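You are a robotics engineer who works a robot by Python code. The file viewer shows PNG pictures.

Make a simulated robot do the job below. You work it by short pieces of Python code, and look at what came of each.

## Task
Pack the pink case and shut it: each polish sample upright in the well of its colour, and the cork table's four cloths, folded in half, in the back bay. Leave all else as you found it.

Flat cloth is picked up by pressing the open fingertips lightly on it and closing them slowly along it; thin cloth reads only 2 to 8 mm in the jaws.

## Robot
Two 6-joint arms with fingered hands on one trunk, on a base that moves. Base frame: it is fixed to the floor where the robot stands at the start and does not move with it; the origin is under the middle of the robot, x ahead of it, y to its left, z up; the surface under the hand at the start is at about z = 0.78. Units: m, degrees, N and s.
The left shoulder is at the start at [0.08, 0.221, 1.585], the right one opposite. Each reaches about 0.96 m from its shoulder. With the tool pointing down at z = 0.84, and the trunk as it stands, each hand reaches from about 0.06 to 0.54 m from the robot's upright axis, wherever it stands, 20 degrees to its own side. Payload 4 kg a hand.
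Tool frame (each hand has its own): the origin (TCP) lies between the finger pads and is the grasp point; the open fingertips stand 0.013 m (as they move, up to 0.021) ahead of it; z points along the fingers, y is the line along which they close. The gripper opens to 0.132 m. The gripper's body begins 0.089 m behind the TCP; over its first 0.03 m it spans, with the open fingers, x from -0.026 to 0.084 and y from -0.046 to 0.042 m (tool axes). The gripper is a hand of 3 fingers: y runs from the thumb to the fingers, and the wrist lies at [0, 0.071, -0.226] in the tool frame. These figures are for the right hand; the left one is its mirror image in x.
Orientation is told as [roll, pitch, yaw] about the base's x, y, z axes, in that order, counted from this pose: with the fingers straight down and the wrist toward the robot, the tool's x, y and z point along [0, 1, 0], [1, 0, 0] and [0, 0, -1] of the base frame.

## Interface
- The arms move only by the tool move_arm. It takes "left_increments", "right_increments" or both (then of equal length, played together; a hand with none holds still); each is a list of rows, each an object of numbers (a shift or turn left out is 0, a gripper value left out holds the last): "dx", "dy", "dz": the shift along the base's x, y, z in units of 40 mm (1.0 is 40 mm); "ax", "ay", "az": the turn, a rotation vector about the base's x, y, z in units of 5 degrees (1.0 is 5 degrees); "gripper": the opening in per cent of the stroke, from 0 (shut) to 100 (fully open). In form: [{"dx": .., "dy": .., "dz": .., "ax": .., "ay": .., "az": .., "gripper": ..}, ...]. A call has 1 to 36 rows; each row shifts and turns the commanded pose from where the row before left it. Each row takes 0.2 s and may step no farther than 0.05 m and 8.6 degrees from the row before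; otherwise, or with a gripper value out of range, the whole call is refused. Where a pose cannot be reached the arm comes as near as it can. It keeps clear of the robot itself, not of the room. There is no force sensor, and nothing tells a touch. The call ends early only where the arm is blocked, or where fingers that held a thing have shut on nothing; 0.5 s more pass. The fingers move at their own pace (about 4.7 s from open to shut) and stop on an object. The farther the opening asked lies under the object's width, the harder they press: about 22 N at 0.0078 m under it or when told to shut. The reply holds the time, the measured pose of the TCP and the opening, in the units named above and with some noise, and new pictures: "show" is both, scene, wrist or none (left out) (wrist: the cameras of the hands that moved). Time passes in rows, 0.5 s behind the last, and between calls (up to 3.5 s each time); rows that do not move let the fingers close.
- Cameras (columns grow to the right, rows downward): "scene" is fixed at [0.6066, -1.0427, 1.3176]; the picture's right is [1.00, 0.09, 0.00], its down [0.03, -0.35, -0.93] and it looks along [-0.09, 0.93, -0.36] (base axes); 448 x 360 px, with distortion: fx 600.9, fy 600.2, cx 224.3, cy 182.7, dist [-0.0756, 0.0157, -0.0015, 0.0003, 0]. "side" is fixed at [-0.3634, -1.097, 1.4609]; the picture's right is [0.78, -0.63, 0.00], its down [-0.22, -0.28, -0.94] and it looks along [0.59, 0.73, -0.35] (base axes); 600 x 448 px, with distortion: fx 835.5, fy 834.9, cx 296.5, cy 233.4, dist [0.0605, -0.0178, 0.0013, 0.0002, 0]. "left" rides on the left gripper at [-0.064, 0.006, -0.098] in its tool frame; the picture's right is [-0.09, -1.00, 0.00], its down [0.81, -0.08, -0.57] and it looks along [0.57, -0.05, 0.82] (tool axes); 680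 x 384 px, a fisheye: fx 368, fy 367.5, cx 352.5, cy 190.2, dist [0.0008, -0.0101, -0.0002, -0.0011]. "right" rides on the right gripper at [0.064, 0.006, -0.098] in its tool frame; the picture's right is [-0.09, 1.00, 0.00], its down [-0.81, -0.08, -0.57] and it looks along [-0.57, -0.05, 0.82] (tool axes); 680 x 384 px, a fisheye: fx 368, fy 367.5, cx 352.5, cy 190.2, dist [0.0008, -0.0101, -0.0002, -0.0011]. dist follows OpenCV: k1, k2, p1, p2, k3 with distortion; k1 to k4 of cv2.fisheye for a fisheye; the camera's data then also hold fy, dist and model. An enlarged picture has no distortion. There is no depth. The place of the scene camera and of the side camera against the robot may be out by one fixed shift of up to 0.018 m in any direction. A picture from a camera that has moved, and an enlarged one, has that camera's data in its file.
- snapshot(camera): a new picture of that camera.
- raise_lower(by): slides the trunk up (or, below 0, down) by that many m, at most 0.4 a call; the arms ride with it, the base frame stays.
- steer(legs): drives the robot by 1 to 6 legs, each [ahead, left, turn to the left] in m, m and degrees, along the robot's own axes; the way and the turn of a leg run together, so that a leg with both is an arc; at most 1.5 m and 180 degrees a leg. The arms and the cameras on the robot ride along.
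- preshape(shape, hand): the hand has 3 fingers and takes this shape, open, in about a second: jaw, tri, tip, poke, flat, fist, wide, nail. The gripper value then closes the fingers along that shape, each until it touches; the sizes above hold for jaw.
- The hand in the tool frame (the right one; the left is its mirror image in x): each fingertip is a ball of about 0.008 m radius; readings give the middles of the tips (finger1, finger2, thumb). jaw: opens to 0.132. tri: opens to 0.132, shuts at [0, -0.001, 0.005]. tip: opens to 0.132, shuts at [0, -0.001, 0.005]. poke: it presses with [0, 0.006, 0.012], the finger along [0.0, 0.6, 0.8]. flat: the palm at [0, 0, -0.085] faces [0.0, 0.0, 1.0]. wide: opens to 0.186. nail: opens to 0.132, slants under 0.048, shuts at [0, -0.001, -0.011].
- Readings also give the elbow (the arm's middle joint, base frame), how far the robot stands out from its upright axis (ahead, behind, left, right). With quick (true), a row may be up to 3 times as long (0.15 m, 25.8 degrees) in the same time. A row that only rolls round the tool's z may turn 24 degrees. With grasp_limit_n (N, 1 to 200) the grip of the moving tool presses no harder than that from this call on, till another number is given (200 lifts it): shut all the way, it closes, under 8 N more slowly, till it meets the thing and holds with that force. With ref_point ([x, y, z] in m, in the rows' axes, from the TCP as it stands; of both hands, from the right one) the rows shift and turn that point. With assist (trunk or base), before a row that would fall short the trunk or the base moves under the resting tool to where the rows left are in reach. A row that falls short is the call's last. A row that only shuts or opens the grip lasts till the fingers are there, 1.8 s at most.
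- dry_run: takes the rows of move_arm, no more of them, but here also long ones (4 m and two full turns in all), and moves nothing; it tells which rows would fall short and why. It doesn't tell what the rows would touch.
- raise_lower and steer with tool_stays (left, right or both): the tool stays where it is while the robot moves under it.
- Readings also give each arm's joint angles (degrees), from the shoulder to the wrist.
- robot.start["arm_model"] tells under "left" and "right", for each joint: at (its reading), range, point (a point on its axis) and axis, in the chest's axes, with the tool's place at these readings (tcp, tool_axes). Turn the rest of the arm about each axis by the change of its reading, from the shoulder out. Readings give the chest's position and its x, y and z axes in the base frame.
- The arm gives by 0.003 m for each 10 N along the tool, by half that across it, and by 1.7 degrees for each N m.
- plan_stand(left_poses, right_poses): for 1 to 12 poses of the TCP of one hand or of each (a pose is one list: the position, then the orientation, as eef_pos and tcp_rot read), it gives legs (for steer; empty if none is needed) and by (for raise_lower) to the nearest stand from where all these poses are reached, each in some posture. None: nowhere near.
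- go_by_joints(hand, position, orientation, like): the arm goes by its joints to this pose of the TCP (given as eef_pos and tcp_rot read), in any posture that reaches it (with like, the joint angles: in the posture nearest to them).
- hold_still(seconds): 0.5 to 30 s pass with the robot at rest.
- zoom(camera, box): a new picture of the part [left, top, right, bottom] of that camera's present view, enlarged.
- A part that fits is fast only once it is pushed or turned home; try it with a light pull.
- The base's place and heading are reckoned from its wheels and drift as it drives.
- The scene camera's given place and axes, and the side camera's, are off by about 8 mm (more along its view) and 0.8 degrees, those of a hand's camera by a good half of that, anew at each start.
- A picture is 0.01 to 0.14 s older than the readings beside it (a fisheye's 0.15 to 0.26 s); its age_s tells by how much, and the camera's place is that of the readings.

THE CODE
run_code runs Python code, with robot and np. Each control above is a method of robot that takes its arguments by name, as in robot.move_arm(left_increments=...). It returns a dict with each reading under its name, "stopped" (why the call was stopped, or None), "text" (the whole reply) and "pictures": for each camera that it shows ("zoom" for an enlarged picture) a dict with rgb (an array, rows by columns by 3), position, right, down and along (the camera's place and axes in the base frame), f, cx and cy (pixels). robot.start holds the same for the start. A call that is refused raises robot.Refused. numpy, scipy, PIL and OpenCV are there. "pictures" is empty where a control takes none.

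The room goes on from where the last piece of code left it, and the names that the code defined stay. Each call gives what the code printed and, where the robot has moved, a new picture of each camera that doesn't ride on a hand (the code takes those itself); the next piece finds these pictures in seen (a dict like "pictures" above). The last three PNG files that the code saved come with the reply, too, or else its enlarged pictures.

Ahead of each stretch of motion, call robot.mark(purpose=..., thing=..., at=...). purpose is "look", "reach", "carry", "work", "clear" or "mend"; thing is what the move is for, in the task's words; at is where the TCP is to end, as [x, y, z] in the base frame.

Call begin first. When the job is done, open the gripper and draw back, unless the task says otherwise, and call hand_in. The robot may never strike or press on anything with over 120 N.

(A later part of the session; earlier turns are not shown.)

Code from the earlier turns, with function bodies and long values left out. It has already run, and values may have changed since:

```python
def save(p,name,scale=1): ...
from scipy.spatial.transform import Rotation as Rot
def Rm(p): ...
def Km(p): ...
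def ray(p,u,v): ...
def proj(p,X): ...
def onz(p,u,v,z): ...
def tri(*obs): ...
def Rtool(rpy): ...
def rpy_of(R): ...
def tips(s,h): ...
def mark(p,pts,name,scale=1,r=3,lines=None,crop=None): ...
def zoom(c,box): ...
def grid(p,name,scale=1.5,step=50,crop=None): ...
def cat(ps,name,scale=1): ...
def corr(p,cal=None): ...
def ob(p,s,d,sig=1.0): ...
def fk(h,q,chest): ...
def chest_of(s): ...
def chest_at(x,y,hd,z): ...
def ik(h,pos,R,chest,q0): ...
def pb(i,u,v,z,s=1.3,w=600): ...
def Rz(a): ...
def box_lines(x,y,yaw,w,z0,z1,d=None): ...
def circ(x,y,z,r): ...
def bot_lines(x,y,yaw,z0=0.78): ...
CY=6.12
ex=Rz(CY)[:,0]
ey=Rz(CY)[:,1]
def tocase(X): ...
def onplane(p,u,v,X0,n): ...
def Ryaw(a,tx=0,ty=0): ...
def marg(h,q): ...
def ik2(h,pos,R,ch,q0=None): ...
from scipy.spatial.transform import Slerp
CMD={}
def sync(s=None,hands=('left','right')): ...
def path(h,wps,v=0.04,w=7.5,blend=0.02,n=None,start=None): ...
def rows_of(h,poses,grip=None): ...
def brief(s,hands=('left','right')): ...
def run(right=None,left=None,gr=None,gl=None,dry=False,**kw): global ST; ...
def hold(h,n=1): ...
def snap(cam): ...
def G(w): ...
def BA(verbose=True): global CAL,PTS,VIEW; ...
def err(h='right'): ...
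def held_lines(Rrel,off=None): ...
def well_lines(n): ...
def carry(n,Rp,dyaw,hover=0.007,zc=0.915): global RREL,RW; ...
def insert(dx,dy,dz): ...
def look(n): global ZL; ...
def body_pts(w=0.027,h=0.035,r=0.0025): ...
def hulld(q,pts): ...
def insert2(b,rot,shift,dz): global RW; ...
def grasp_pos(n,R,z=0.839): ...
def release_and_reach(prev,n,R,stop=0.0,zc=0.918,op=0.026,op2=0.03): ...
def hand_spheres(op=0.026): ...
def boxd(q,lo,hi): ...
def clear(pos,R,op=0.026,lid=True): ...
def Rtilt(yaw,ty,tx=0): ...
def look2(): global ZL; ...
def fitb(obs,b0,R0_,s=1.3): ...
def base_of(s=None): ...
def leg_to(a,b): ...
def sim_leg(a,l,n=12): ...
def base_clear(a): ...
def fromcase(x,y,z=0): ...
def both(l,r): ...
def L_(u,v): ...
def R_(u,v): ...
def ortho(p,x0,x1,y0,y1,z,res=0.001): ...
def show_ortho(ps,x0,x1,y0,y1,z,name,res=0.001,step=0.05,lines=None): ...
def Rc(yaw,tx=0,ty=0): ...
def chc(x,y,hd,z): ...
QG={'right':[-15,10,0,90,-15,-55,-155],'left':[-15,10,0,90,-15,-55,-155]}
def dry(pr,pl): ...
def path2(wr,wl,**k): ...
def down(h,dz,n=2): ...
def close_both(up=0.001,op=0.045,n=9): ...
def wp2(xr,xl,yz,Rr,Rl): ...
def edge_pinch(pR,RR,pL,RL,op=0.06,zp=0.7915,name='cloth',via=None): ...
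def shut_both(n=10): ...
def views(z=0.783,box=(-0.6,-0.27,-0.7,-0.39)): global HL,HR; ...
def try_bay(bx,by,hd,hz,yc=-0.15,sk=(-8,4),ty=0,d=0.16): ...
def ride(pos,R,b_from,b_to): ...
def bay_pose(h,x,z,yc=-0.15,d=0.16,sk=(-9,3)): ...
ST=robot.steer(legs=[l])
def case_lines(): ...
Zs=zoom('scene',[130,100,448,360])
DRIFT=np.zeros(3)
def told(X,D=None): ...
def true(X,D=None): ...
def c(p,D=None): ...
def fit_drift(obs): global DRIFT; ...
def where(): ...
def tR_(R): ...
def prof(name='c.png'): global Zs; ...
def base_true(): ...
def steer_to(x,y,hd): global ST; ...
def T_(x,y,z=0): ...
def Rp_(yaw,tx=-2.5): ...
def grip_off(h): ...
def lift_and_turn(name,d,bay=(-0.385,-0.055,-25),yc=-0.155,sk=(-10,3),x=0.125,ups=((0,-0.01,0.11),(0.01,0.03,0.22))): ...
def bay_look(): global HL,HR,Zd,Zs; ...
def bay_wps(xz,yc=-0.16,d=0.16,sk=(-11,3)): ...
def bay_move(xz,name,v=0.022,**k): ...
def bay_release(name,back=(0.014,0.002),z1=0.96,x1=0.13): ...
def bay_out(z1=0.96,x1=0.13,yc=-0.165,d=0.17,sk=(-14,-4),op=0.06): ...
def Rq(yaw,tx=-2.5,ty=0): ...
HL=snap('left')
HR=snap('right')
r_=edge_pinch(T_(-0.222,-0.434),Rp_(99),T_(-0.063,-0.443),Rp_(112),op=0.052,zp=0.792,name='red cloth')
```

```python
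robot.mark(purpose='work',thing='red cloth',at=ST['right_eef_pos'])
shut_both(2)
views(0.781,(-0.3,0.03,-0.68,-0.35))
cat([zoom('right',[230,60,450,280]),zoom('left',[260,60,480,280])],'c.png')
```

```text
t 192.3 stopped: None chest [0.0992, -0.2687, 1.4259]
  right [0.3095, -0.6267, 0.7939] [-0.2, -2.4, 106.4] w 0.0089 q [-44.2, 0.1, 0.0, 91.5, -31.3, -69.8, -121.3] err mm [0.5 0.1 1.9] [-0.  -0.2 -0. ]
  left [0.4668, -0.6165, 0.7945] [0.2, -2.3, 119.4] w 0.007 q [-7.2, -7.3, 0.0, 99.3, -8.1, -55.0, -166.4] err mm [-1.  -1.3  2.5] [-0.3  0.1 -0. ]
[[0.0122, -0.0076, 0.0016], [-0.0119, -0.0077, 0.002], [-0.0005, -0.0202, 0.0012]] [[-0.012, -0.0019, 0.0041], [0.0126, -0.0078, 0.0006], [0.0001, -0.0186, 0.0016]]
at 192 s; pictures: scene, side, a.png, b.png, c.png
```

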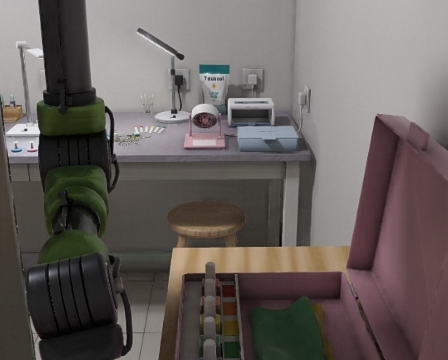

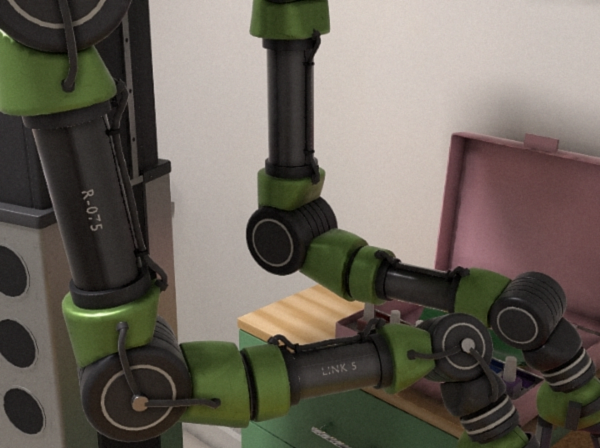

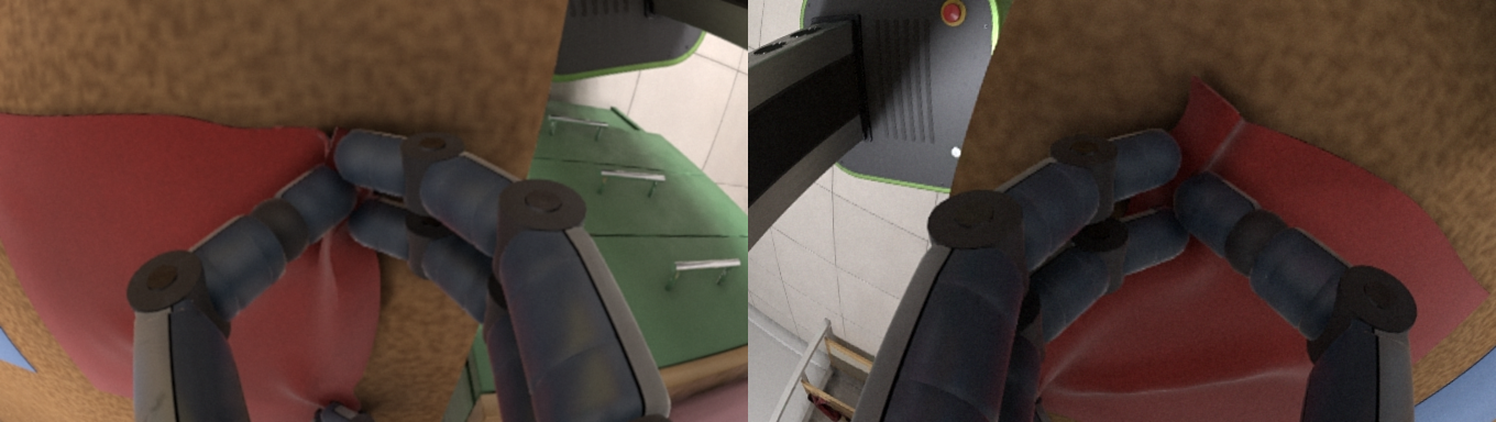

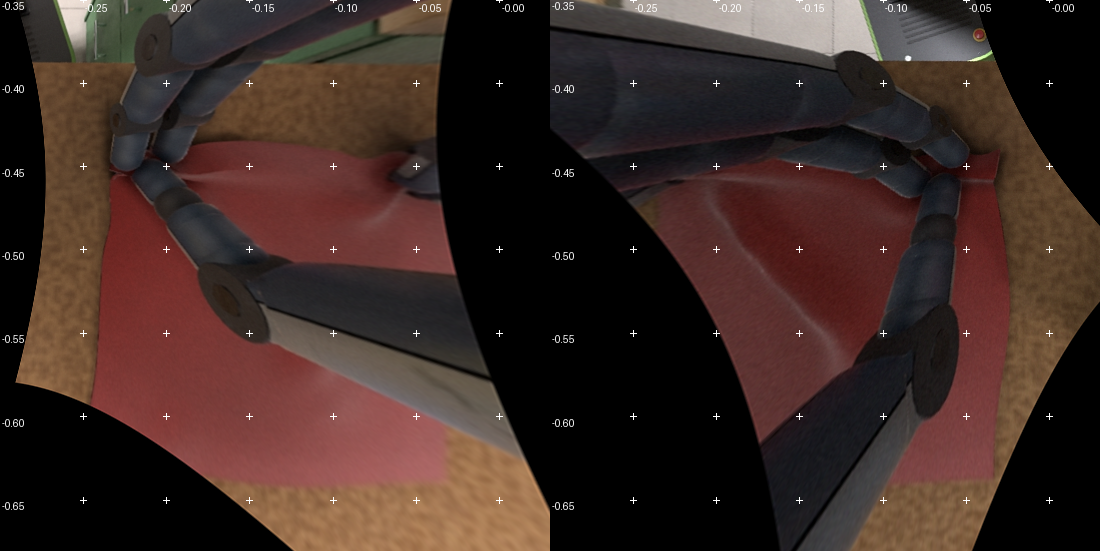

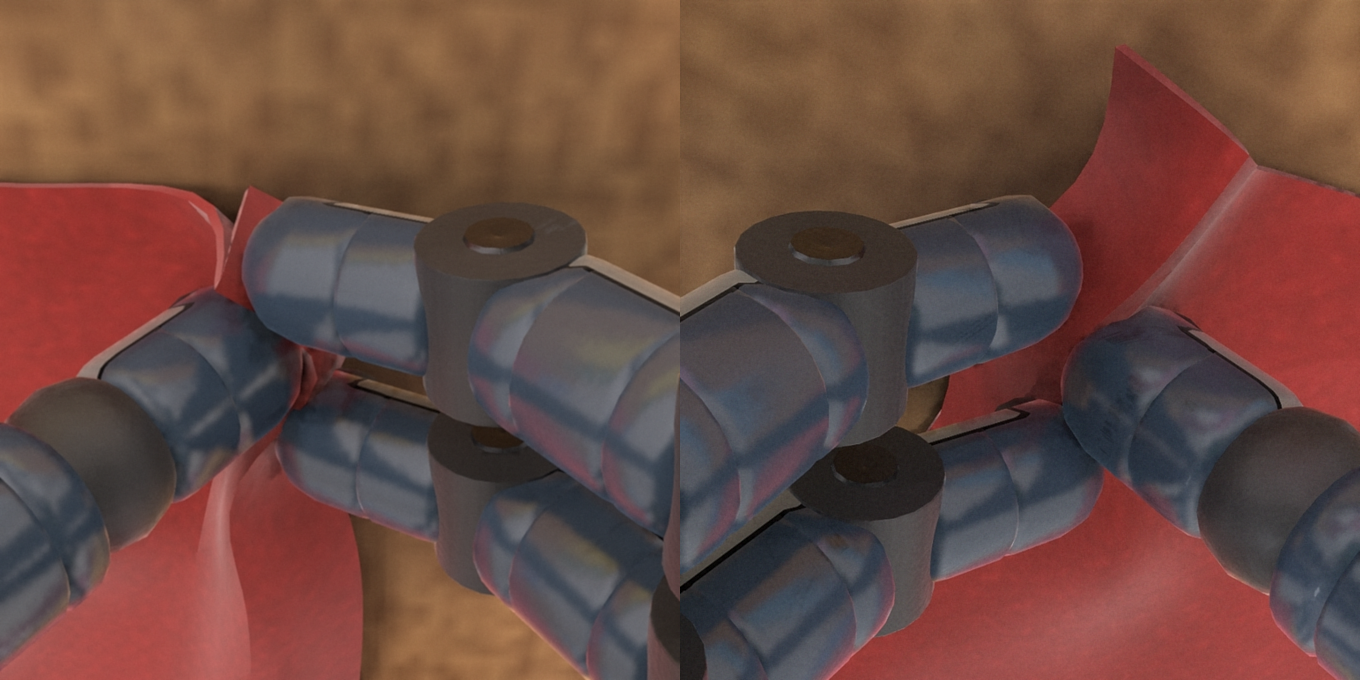

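```python
robot.mark(purpose='carry',thing='red cloth',at=[float(v_) for v_ in T_(0.11,-0.24,0.99)])
pr=path('right',[(CMD['right'][0]-0.01*ey+[0,0,0.06],None)],v=0.02);pl=path('left',[(CMD['left'][0]-0.01*ey-0.002*ex+[0,0,0.06],Rp_(115))],n=len(pr))
if dry(pr,pl):
    run(pr,pl);print(ST['right_fingertips'],ST['left_fingertips'])
    HL=snap('left');HR=snap('right');cat([HR,HL],'a.png',1.1)
    cat([zoom('right',[230,60,450,280]),zoom('left',[260,60,480,280])],'c.png')
```

```text
t 194.0 stopped: None chest [0.1, -0.2696, 1.4258]
  right [0.3096, -0.6367, 0.8526] [-0.1, -2.6, 106.3] w 0.0078 q [-42.9, 0.7, 0.0, 100.7, -29.3, -77.8, -127.8] err mm [-0.4  0.1  0.6] [ 0.1 -0.1 -0.1]
  left [0.4668, -0.6252, 0.8523] [0.0, -2.8, 122.6] w 0.0052 q [-8.3, -5.6, 0.0, 107.4, -10.2, -65.8, -163.4] err mm [-0.1  0.2  0.3] [0.3 0.2 0.2]
[[0.0122, -0.0076, 0.0016], [-0.012, -0.0061, 0.0025], [-0.0002, -0.019, 0.0023]] [[-0.0123, -0.0033, 0.0035], [0.0118, -0.0089, 0.0005], [-0.0002, -0.014, 0.0003]]
at 194 s; pictures: scene, side, a.png, c.png
```

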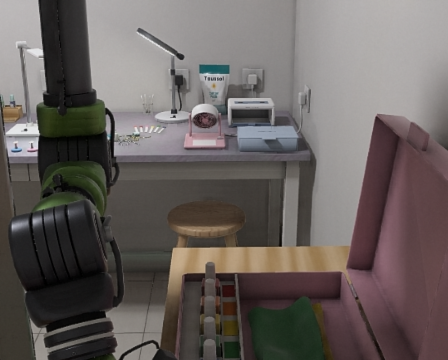

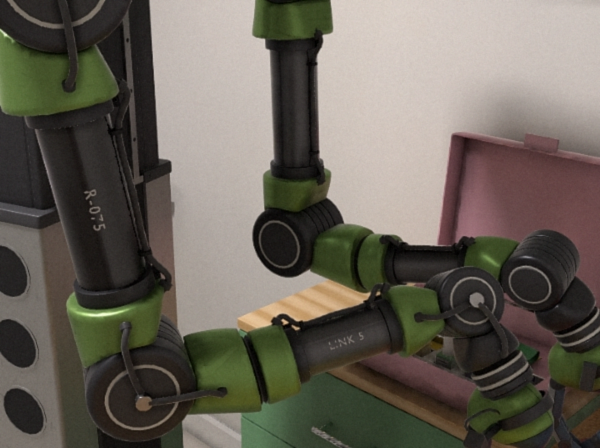

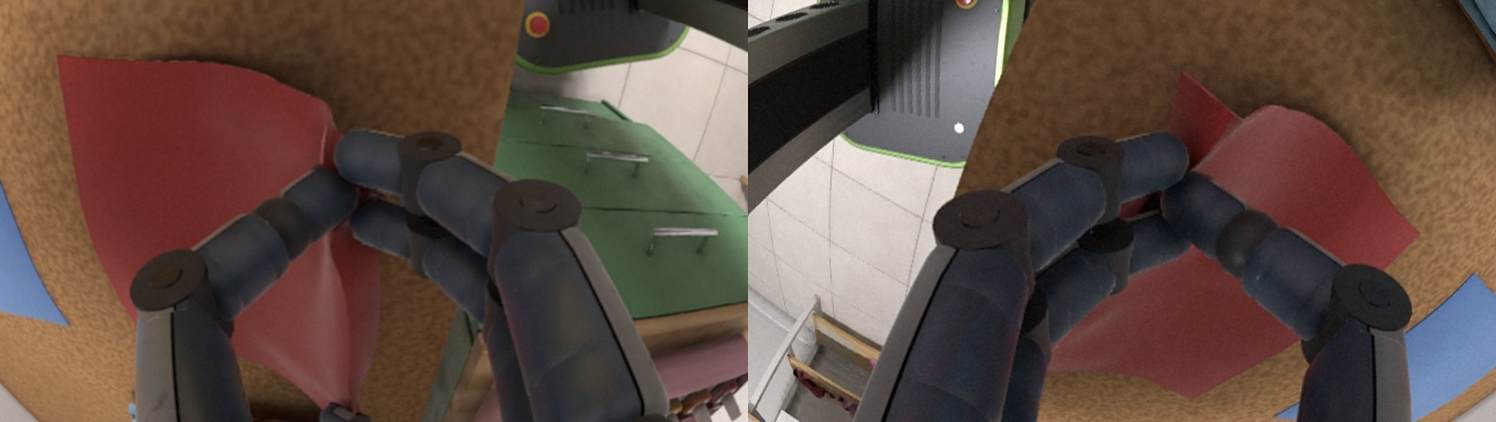

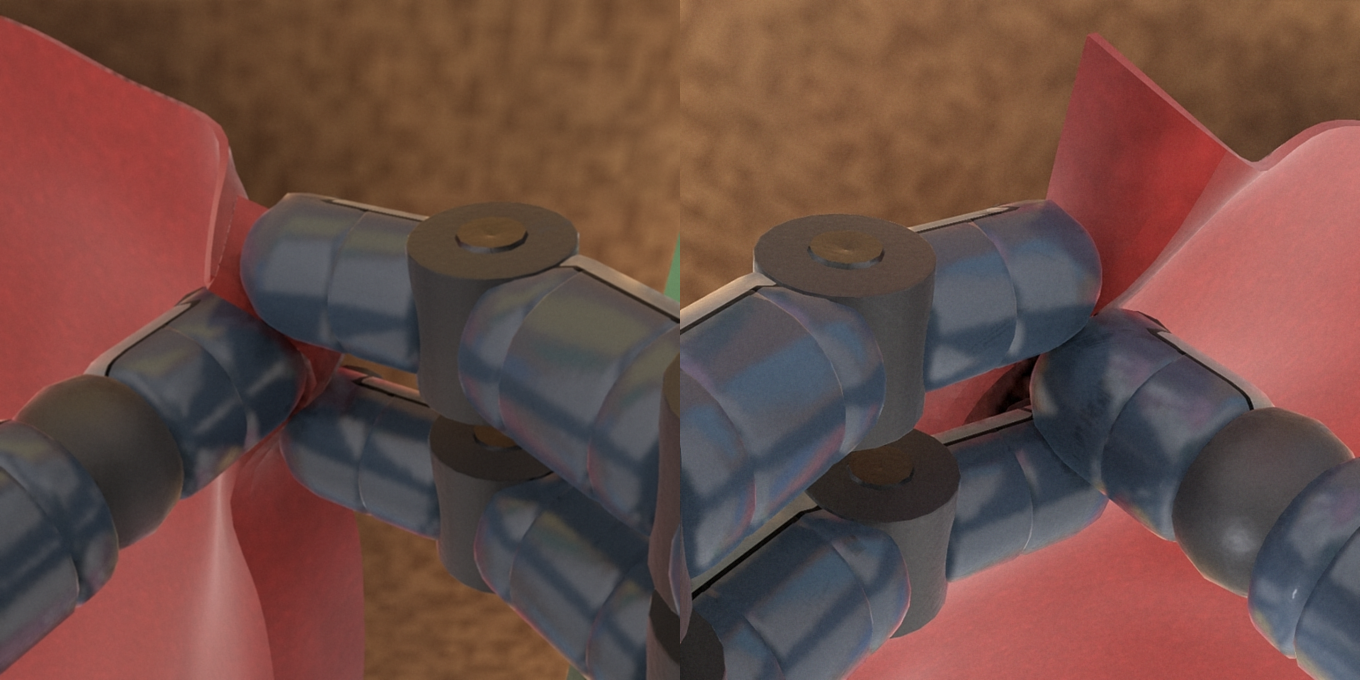

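```python
def gpt(h): return CMD[h][0]-CMD[h][1][:,1]*grip_off(h)
def pair(mid,ang,d,sk):
    """TCP poses for pinches d apart about mid (true frame); ang = direction right->left pinch, case degrees"""
    u_=Rz(CY+ang)[:,0];o={}
    for h,sg,s_ in(('right',-1,sk[0]),('left',1,sk[1])):
        R=Rc(ang+90+s_);o[h]=(told(mid+sg*u_*d/2+R[:,1]*grip_off(h)),tR_(R))
    return o
def lift2(name,d,sk,bay=(-0.383,-0.055,-25),x=0.125,yc=-0.155,rise=(0,0),zt=1.11):
    gR_,gL_=true(gpt('right')),true(gpt('left'));m0=(gR_+gL_)/2;v_=(gL_-gR_)@Rz(CY);a0=np.degrees(np.arctan2(v_[1],v_[0]));d0=np.linalg.norm(v_)
    s0=[((rpy_of(Rz(-CY-DRIFT[2])@CMD[h][1])[2]-a0-90+180)%360)-180 for h in('right','left')]
    bT=base_true();SBt=np.r_[fromcase(*bay[:2])[:2],bay[2]+CY];m1,_=ride(fromcase(x,yc,zt),np.eye(3),bT,SBt);a1=90+bT[2]-SBt[2]
    print('from',tocase(m0),a0,d0,s0,'to',tocase(m1),a1)
    mz=np.r_[m0[:2]+rise[0]*ex[:2]+rise[1]*ey[:2],1.0]
    W=[]
    for f in(0.5,1): W.append(pair(m0+(mz-m0)*f,a0+(a1-a0)*0.1*f,d0+(d-d0)*f,[s0[i]+(sk[i]-s0[i])*0.1*f for i in(0,1)]))
    for f in(0.25,0.5,0.75,1): g=0.1+0.9*f;W.append(pair(mz+(m1-mz)*f,a0+(a1-a0)*g,d,[s0[i]+(sk[i]-s0[i])*g for i in(0,1)]))
    n=int(np.ceil((np.linalg.norm(mz-m0)+max(np.linalg.norm(W[-1][h][0]-W[1][h][0]) for h in('right','left')))/0.028))+2
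    # same timing for both hands
    K=[{h:tuple(CMD[h]) for h in('right','left')}]+W
    s=np.r_[0,np.cumsum([max(np.linalg.norm(K[i+1][h][0]-K[i][h][0]) for h in('right','left')) for i in range(len(W))])]
    wt=np.ones(n);wt[0]=wt[-1]=0.4;wt[1]=wt[-2]=0.8;t=np.clip(np.cumsum(wt)/wt.sum()*s[-1],0,s[-1]);o={}
    for h in('right','left'):
        X=np.array([k[h][0] for k in K]);sl=Slerp(s,Rot.from_matrix(np.array([k[h][1] for k in K])))
        o[h]=[(np.array([np.interp(a,s,X[:,j]) for j in range(3)]),sl(a).as_matrix()) for a in t]
    if not dry(o['right'],o['left']): return
    robot.mark(purpose='carry',thing=name,at=[float(v) for v in T_(x,yc-d/2,0.99)])
    run(o['right'],o['left']);return True
if lift2('red cloth',0.157,(-9,10),yc=-0.15,rise=(0,-0.02)):
    print(ST['right_fingertips'],ST['left_fingertips'])
    HL=snap('left');HR=snap('right');cat([HR,HL],'a.png',1.1)
```

```text
from [-0.1406 -0.4594  0.8515] -1.9066932801112093 0.15931204966940063 [np.float64(10.906693280111227), np.float64(26.9066932801112)] to [-0.106  -0.4891  1.11  ] 43.009568549194086
t 197.1 stopped: None chest [0.1006, -0.2705, 1.4258]
  right [0.3722, -0.7173, 1.1103] [0.1, 0.3, 131.3] w 0.0078 q [-34.5, 25.6, 0.0, 113.2, -12.2, -99.7, -167.8] err mm [-0.3 -0.   0.3] [-0.3 -0.1 -0.1]
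  left [0.4724, -0.6009, 1.1106] [0.2, -0.1, 150.3] w 0.0052 q [-11.7, 11.9, 0.0, 136.3, -30.7, -114.6, -154.9] err mm [0.1 0.1 0.6] [-0.1  0.2 -0.1]
[[0.0122, -0.0076, 0.0016], [-0.012, -0.0061, 0.0025], [0.0, -0.0197, 0.0008]] [[-0.0123, -0.0033, 0.0035], [0.0118, -0.0089, 0.0005], [-0.0002, -0.014, 0.0003]]
at 198 s; pictures: scene, side, a.png
```

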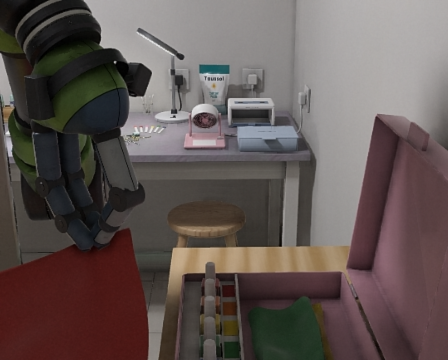

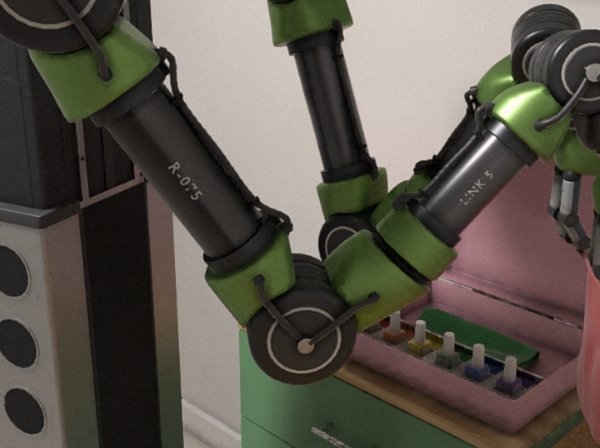

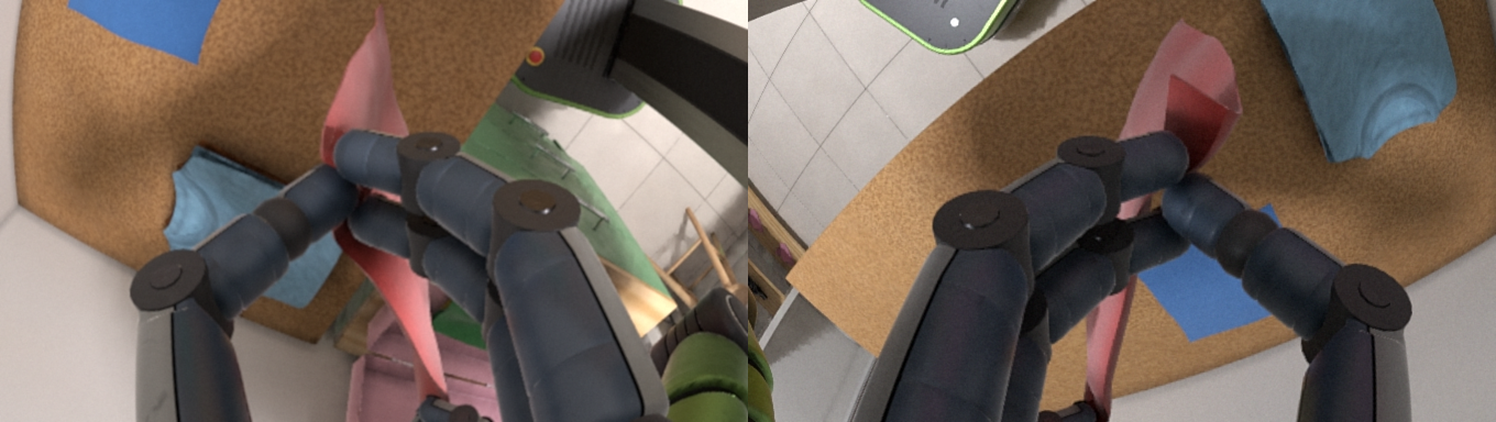

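```python
steer_to(-0.384,-0.055,-24.6)
bay_look()
```

```text
leg [-0.    -0.002 47.39 ] clear [0.01  0.021]
t 201.5 stopped: None chest [0.1005, -0.2702, 1.4258]
  left [0.5958, -0.2215, 1.1104] [0.1, -0.2, -162.6] w 0.0052 q [-11.7, 11.9, 0.0, 136.2, -30.7, -114.6, -154.9] err mm [0. 0. 0.] [0. 0. 0.]
  right [0.6136, -0.3736, 1.1103] [0.0, 0.4, 178.5] w 0.0078 q [-34.5, 25.7, 0.0, 113.1, -12.2, -99.6, -167.6] err mm [0. 0. 0.] [0. 0. 0.]
base [-0.3827 -0.0534] -24.746271123702925
{'right': array([ 0.1128, -0.2222,  1.1103]), 'left': array([ 0.1148, -0.0691,  1.1104])}
at 203 s; pictures: scene, side, a.png, b.png, c.png
```

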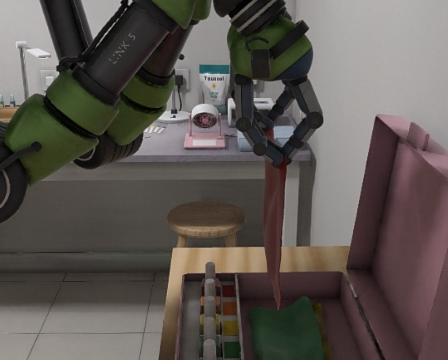

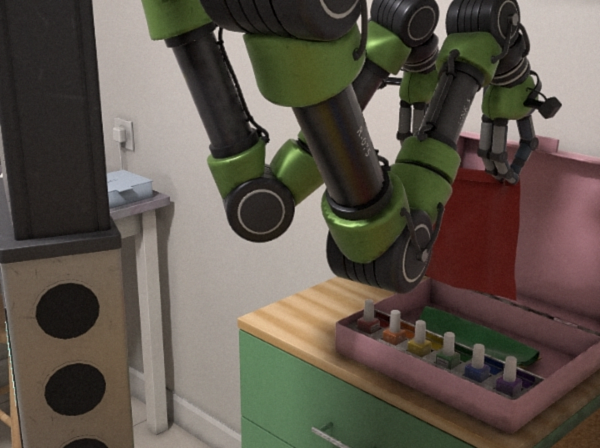

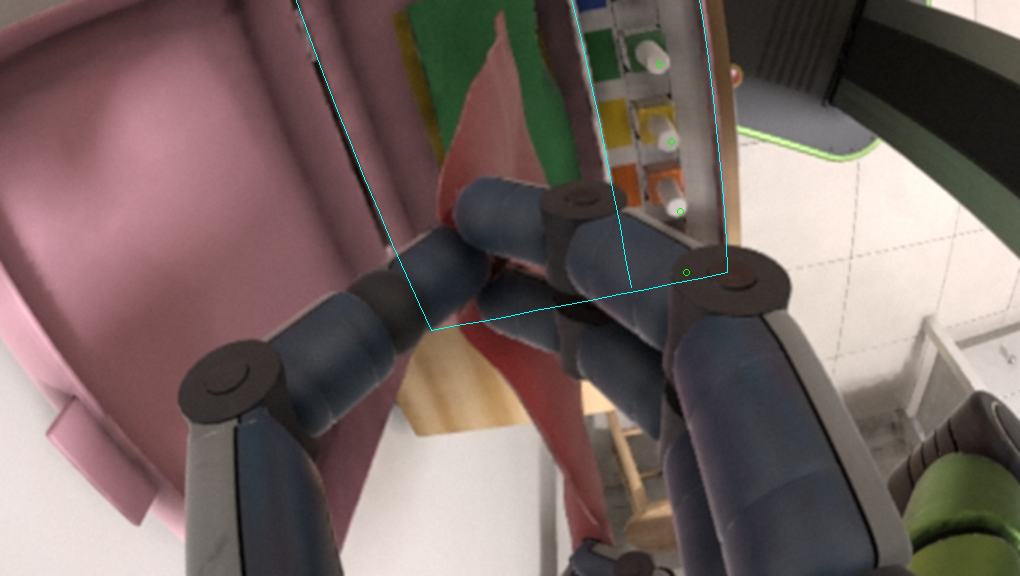

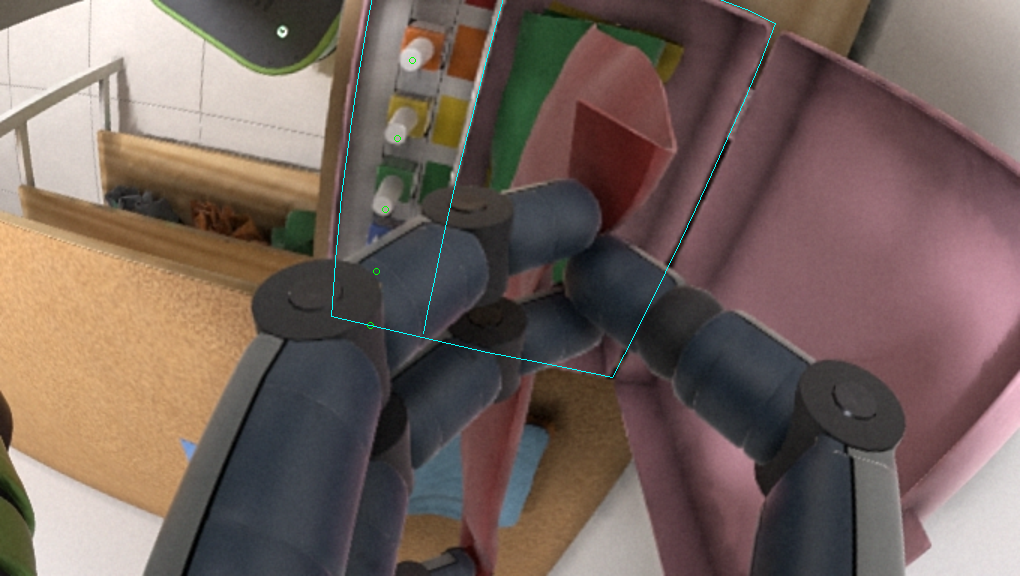

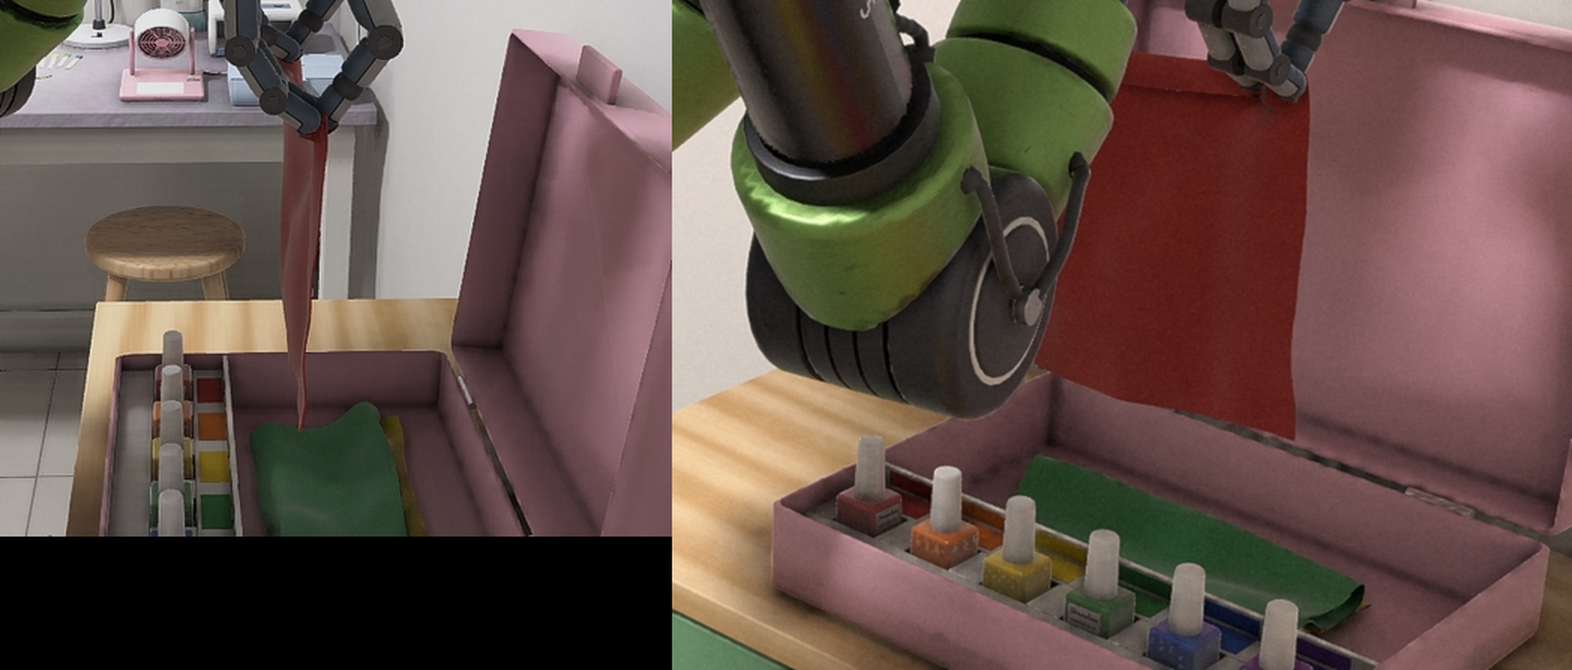

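```python
import inspect
where()
```

```text
{'right': array([ 0.1128, -0.2222,  1.1103]), 'left': array([ 0.1148, -0.0691,  1.1104])}
at 203 s; pictures: none, as the robot has not moved
```

```python
bay_look()
X,r=tri((c(HR),501/1.5,11/1.5),(c(Zs),301/1.5,431/1.5),(c(Zd),(1295-672)/1.5,440/1.5));print(tocase(X),r)
print(grip_off('right'),grip_off('left'),ST['right_gripper_width'] if 'right_gripper_width' in ST else [k for k in ST])
```

```text
[ 0.1223 -0.2546  0.9206] [0.0019, 0.0021, 0.0012]
0.013274999999999999 0.01005 ['stopped', 'text', 'time', 'left_eef_pos', 'left_tcp_rot', 'left_width', 'left_shape', 'left_fingertips', 'left_joint angles', 'left_elbow', 'right_eef_pos', 'right_tcp_rot', 'right_width', 'right_shape', 'right_fingertips', 'right_joint angles', 'right_elbow', 'trunk travel left (down, up)', 'robot x, y, heading', 'stands out', 'chest position', 'chest axes', 'pictures']
at 203 s; pictures: a.png, b.png, c.png
```

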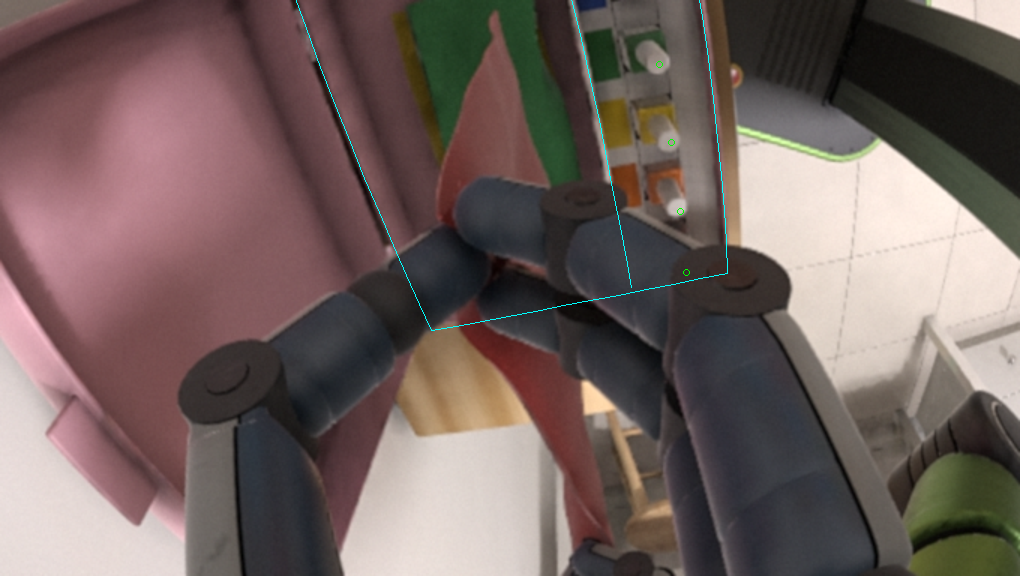

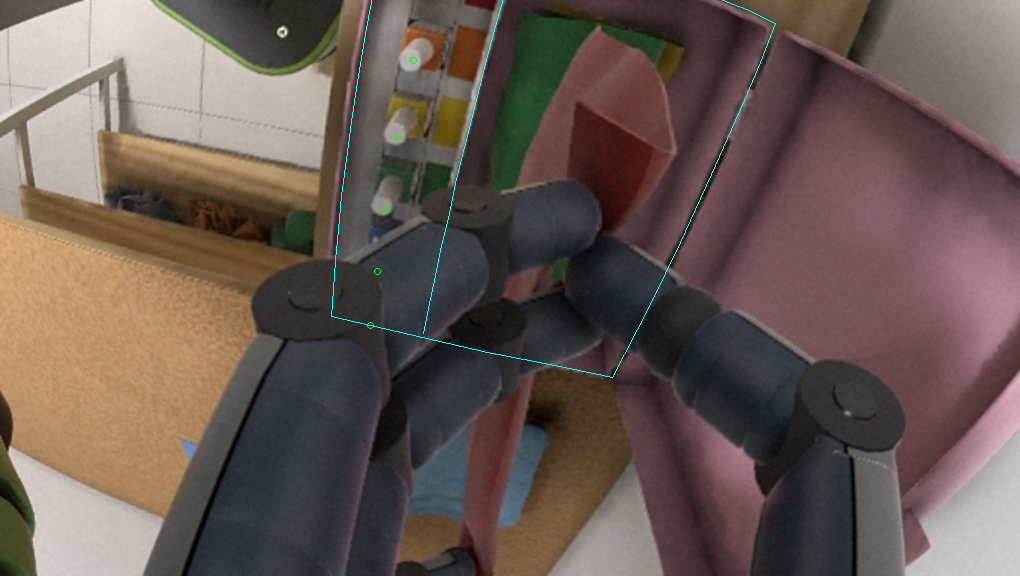

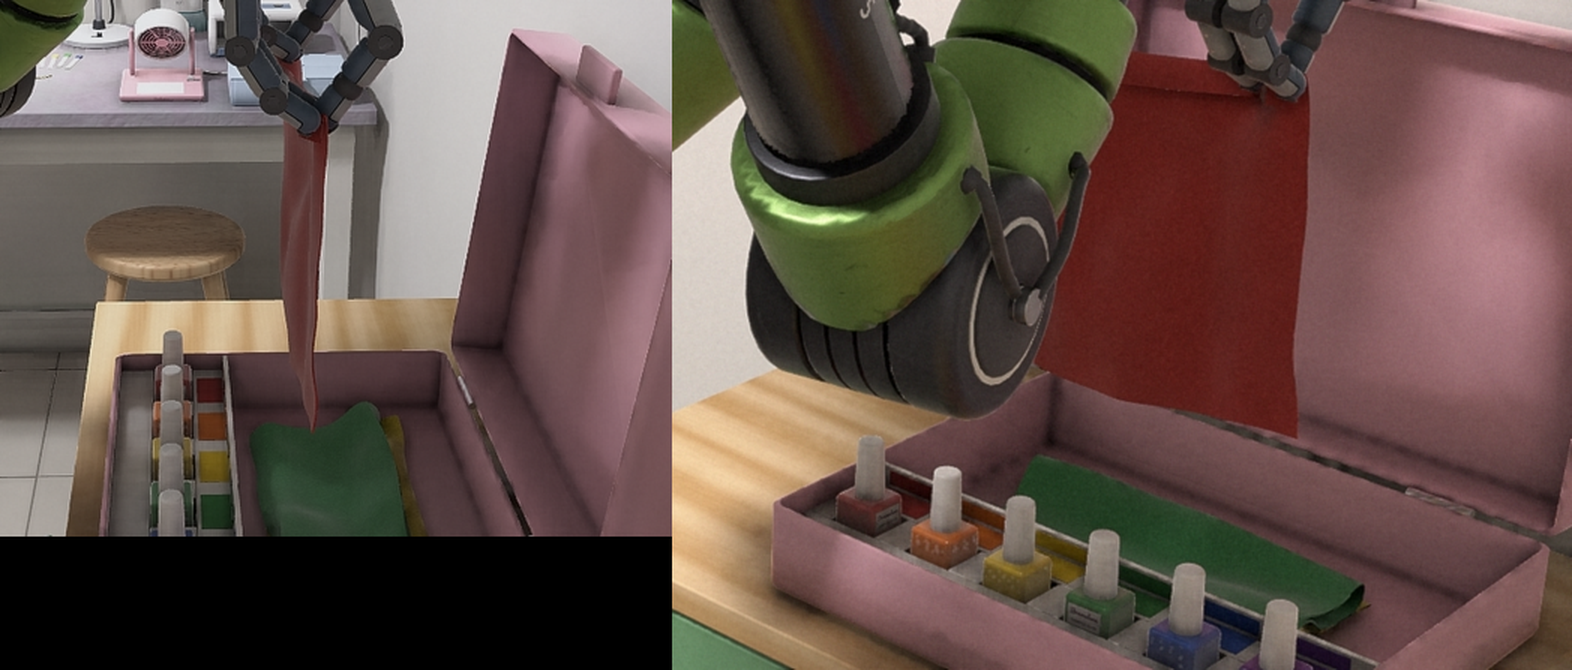

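```python
X,r=tri((c(HL),597/1.5,25/1.5),(c(Zd),(1034-672)/1.5,368/1.5));print(tocase(X),r)
print(tocase(onz(c(HL),597/1.5,25/1.5,0.92)),tocase(onz(c(HL),597/1.5,25/1.5,0.91)))
print(proj(c(Zs),onz(c(HL),597/1.5,25/1.5,0.92))*1.5)
print(tocase(true(gpt('right'))),tocase(true(gpt('left'))))
# green's corners
print(tocase(tri((c(Zd),(1036-672)/1.5,455/1.5),(c(HL),522/1.5,12/1.5))[0]), tri((c(Zd),(1036-672)/1.5,455/1.5),(c(HL),522/1.5,12/1.5))[1])
Z2=zoom('scene',[200,210,388,360]);Z3=zoom('side',[450,280,600,380]);cat([Z2,Z3],'c.png',1.5)
```

```text
[ 0.1503 -0.0514  0.8864] [0.0139, 0.0139]
[ 0.1363 -0.0371  0.92  ] [ 0.1377 -0.0381  0.91  ]
[[293.7088 278.0838]]
[ 0.1259 -0.2243  1.1104] [ 0.1247 -0.0674  1.1104]
[ 0.1142 -0.0691  0.8488] [0.0243, 0.0243]
at 203 s; pictures: c.png
```

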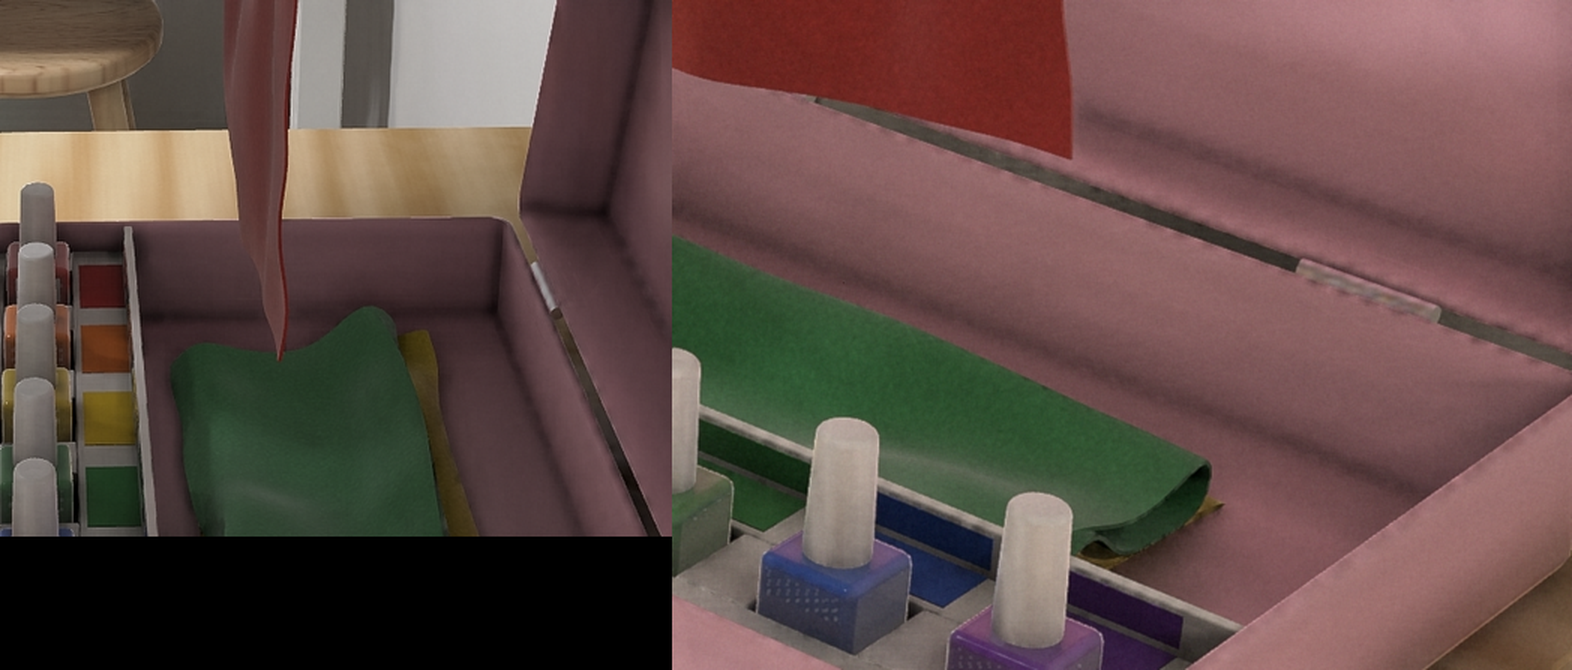

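```python
kw=dict(d=0.152,yc=-0.156,sk=(-9,10))
xz=[(0.116,1.015,-0.012),(0.126,0.994,-0.012),(0.166,0.971,-0.008),(0.229,0.894,-0.002)]
wr,wl=bay_wps(xz,**kw)
print([clear(*w) for w in wr]);print([clear(*w) for w in wl])
```

```text
[(np.float64(0.1982), np.float64(0.1184), np.float64(0.166)), (np.float64(0.1882), np.float64(0.1064), np.float64(0.145)), (np.float64(0.1482), np.float64(0.0643), np.float64(0.122)), (np.float64(0.0852), np.float64(-0.006), np.float64(0.045))]
[(np.float64(0.211), np.float64(0.1311), np.float64(0.166)), (np.float64(0.201), np.float64(0.1191), np.float64(0.145)), (np.float64(0.157), np.float64(0.073), np.float64(0.122)), (np.float64(0.088), np.float64(-0.0033), np.float64(0.045))]
at 203 s; pictures: none, as the robot has not moved
```

```python
bay_move(xz,'red cloth',**kw)
print(ST['right_width'],ST['left_width'],ST['stopped'])
views(0.808,(0.03,0.33,-0.34,0.01));prof()
```

```text
t 206.3 stopped: None chest [0.101, -0.2696, 1.4258]
  right [0.7166, -0.369, 0.8942] [0.1, 0.2, 178.4] w 0.0078 q [-31.7, 27.7, 0.0, 70.2, -12.0, -59.3, -161.5] err mm [-0.3  1.   0.2] [-0.1 -0.2 -0. ]
  left [0.6982, -0.2188, 0.8943] [0.0, -0.2, -162.7] w 0.0052 q [-4.6, 6.7, 0.0, 100.3, -24.8, -75.4, -141.2] err mm [-0.3  0.3  0.3] [-0.1  0.2 -0.1]
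{'right': array([ 0.2155, -0.231 ,  0.8942]), 'left': array([ 0.2167, -0.0797,  0.8943])}
0.0078 0.0052 None
at 206 s; pictures: scene, side, a.png, b.png, c.png
```

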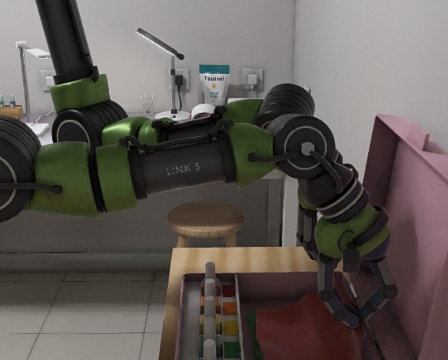

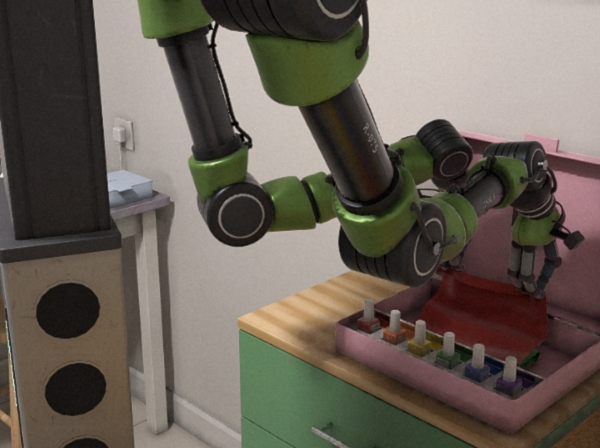

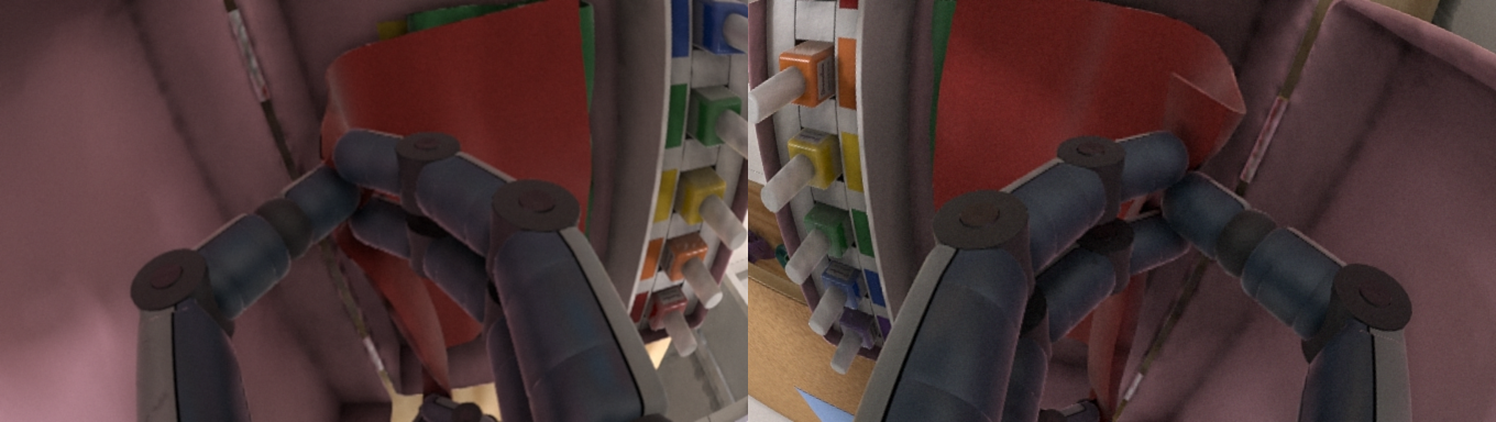

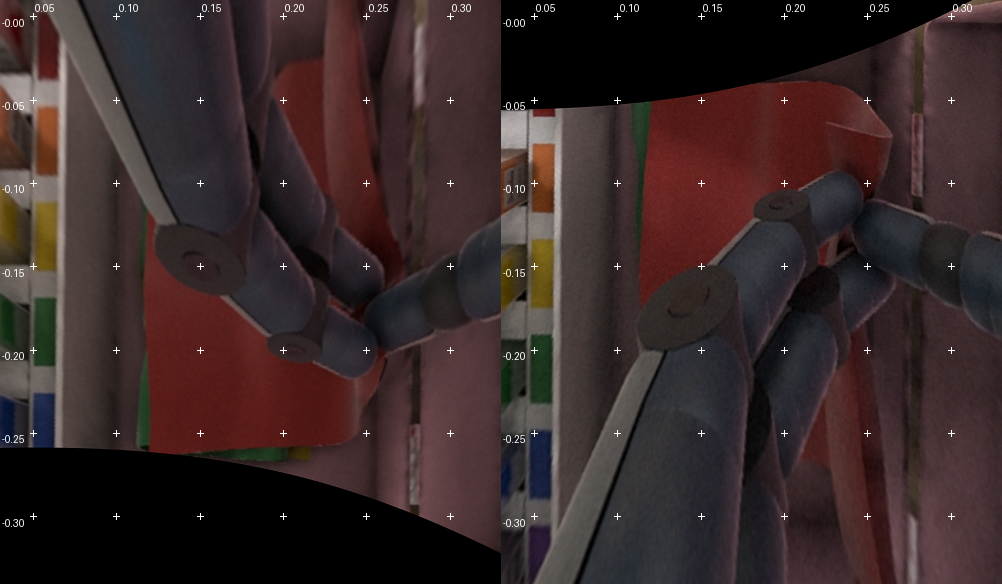

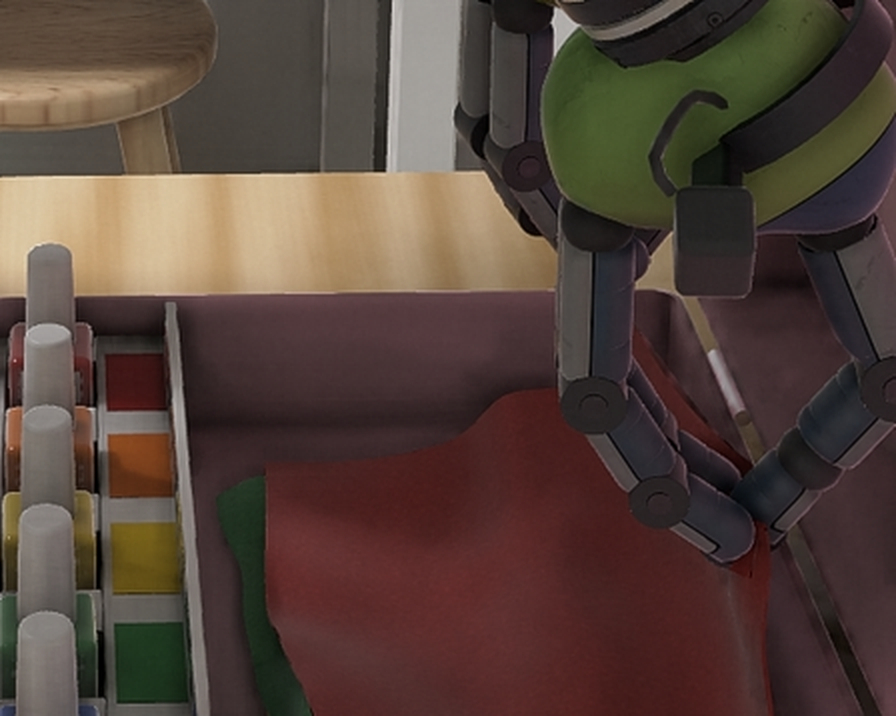

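```python
bay_move([(0.2,0.884,0),(0.167,0.86,0),(0.146,0.838,0)],'red cloth',v=0.018,**kw)
print(ST['right_width'],ST['left_width'],ST['stopped'])
views(0.815,(0.03,0.33,-0.34,0.01));prof()
```

```text
t 208.1 stopped: None chest [0.1001, -0.2696, 1.4257]
  right [0.6347, -0.3802, 0.8383] [0.0, 0.2, 178.5] w 0.0078 q [-32.9, 13.8, 0.0, 81.5, -13.2, -56.9, -159.6] err mm [0.1 0.5 0.3] [-0.  -0.2  0.1]
  left [0.6182, -0.2292, 0.8378] [0.0, -0.1, -162.7] w 0.0052 q [-11.1, -4.6, 0.0, 103.5, -29.1, -71.0, -131.5] err mm [ 0.   0.4 -0.2] [-0.   0.1 -0.1]
{'right': array([ 0.1329, -0.2315,  0.8383]), 'left': array([ 0.136 , -0.0796,  0.8378])}
0.0078 0.0052 None
at 208 s; pictures: scene, side, a.png, b.png, c.png
```

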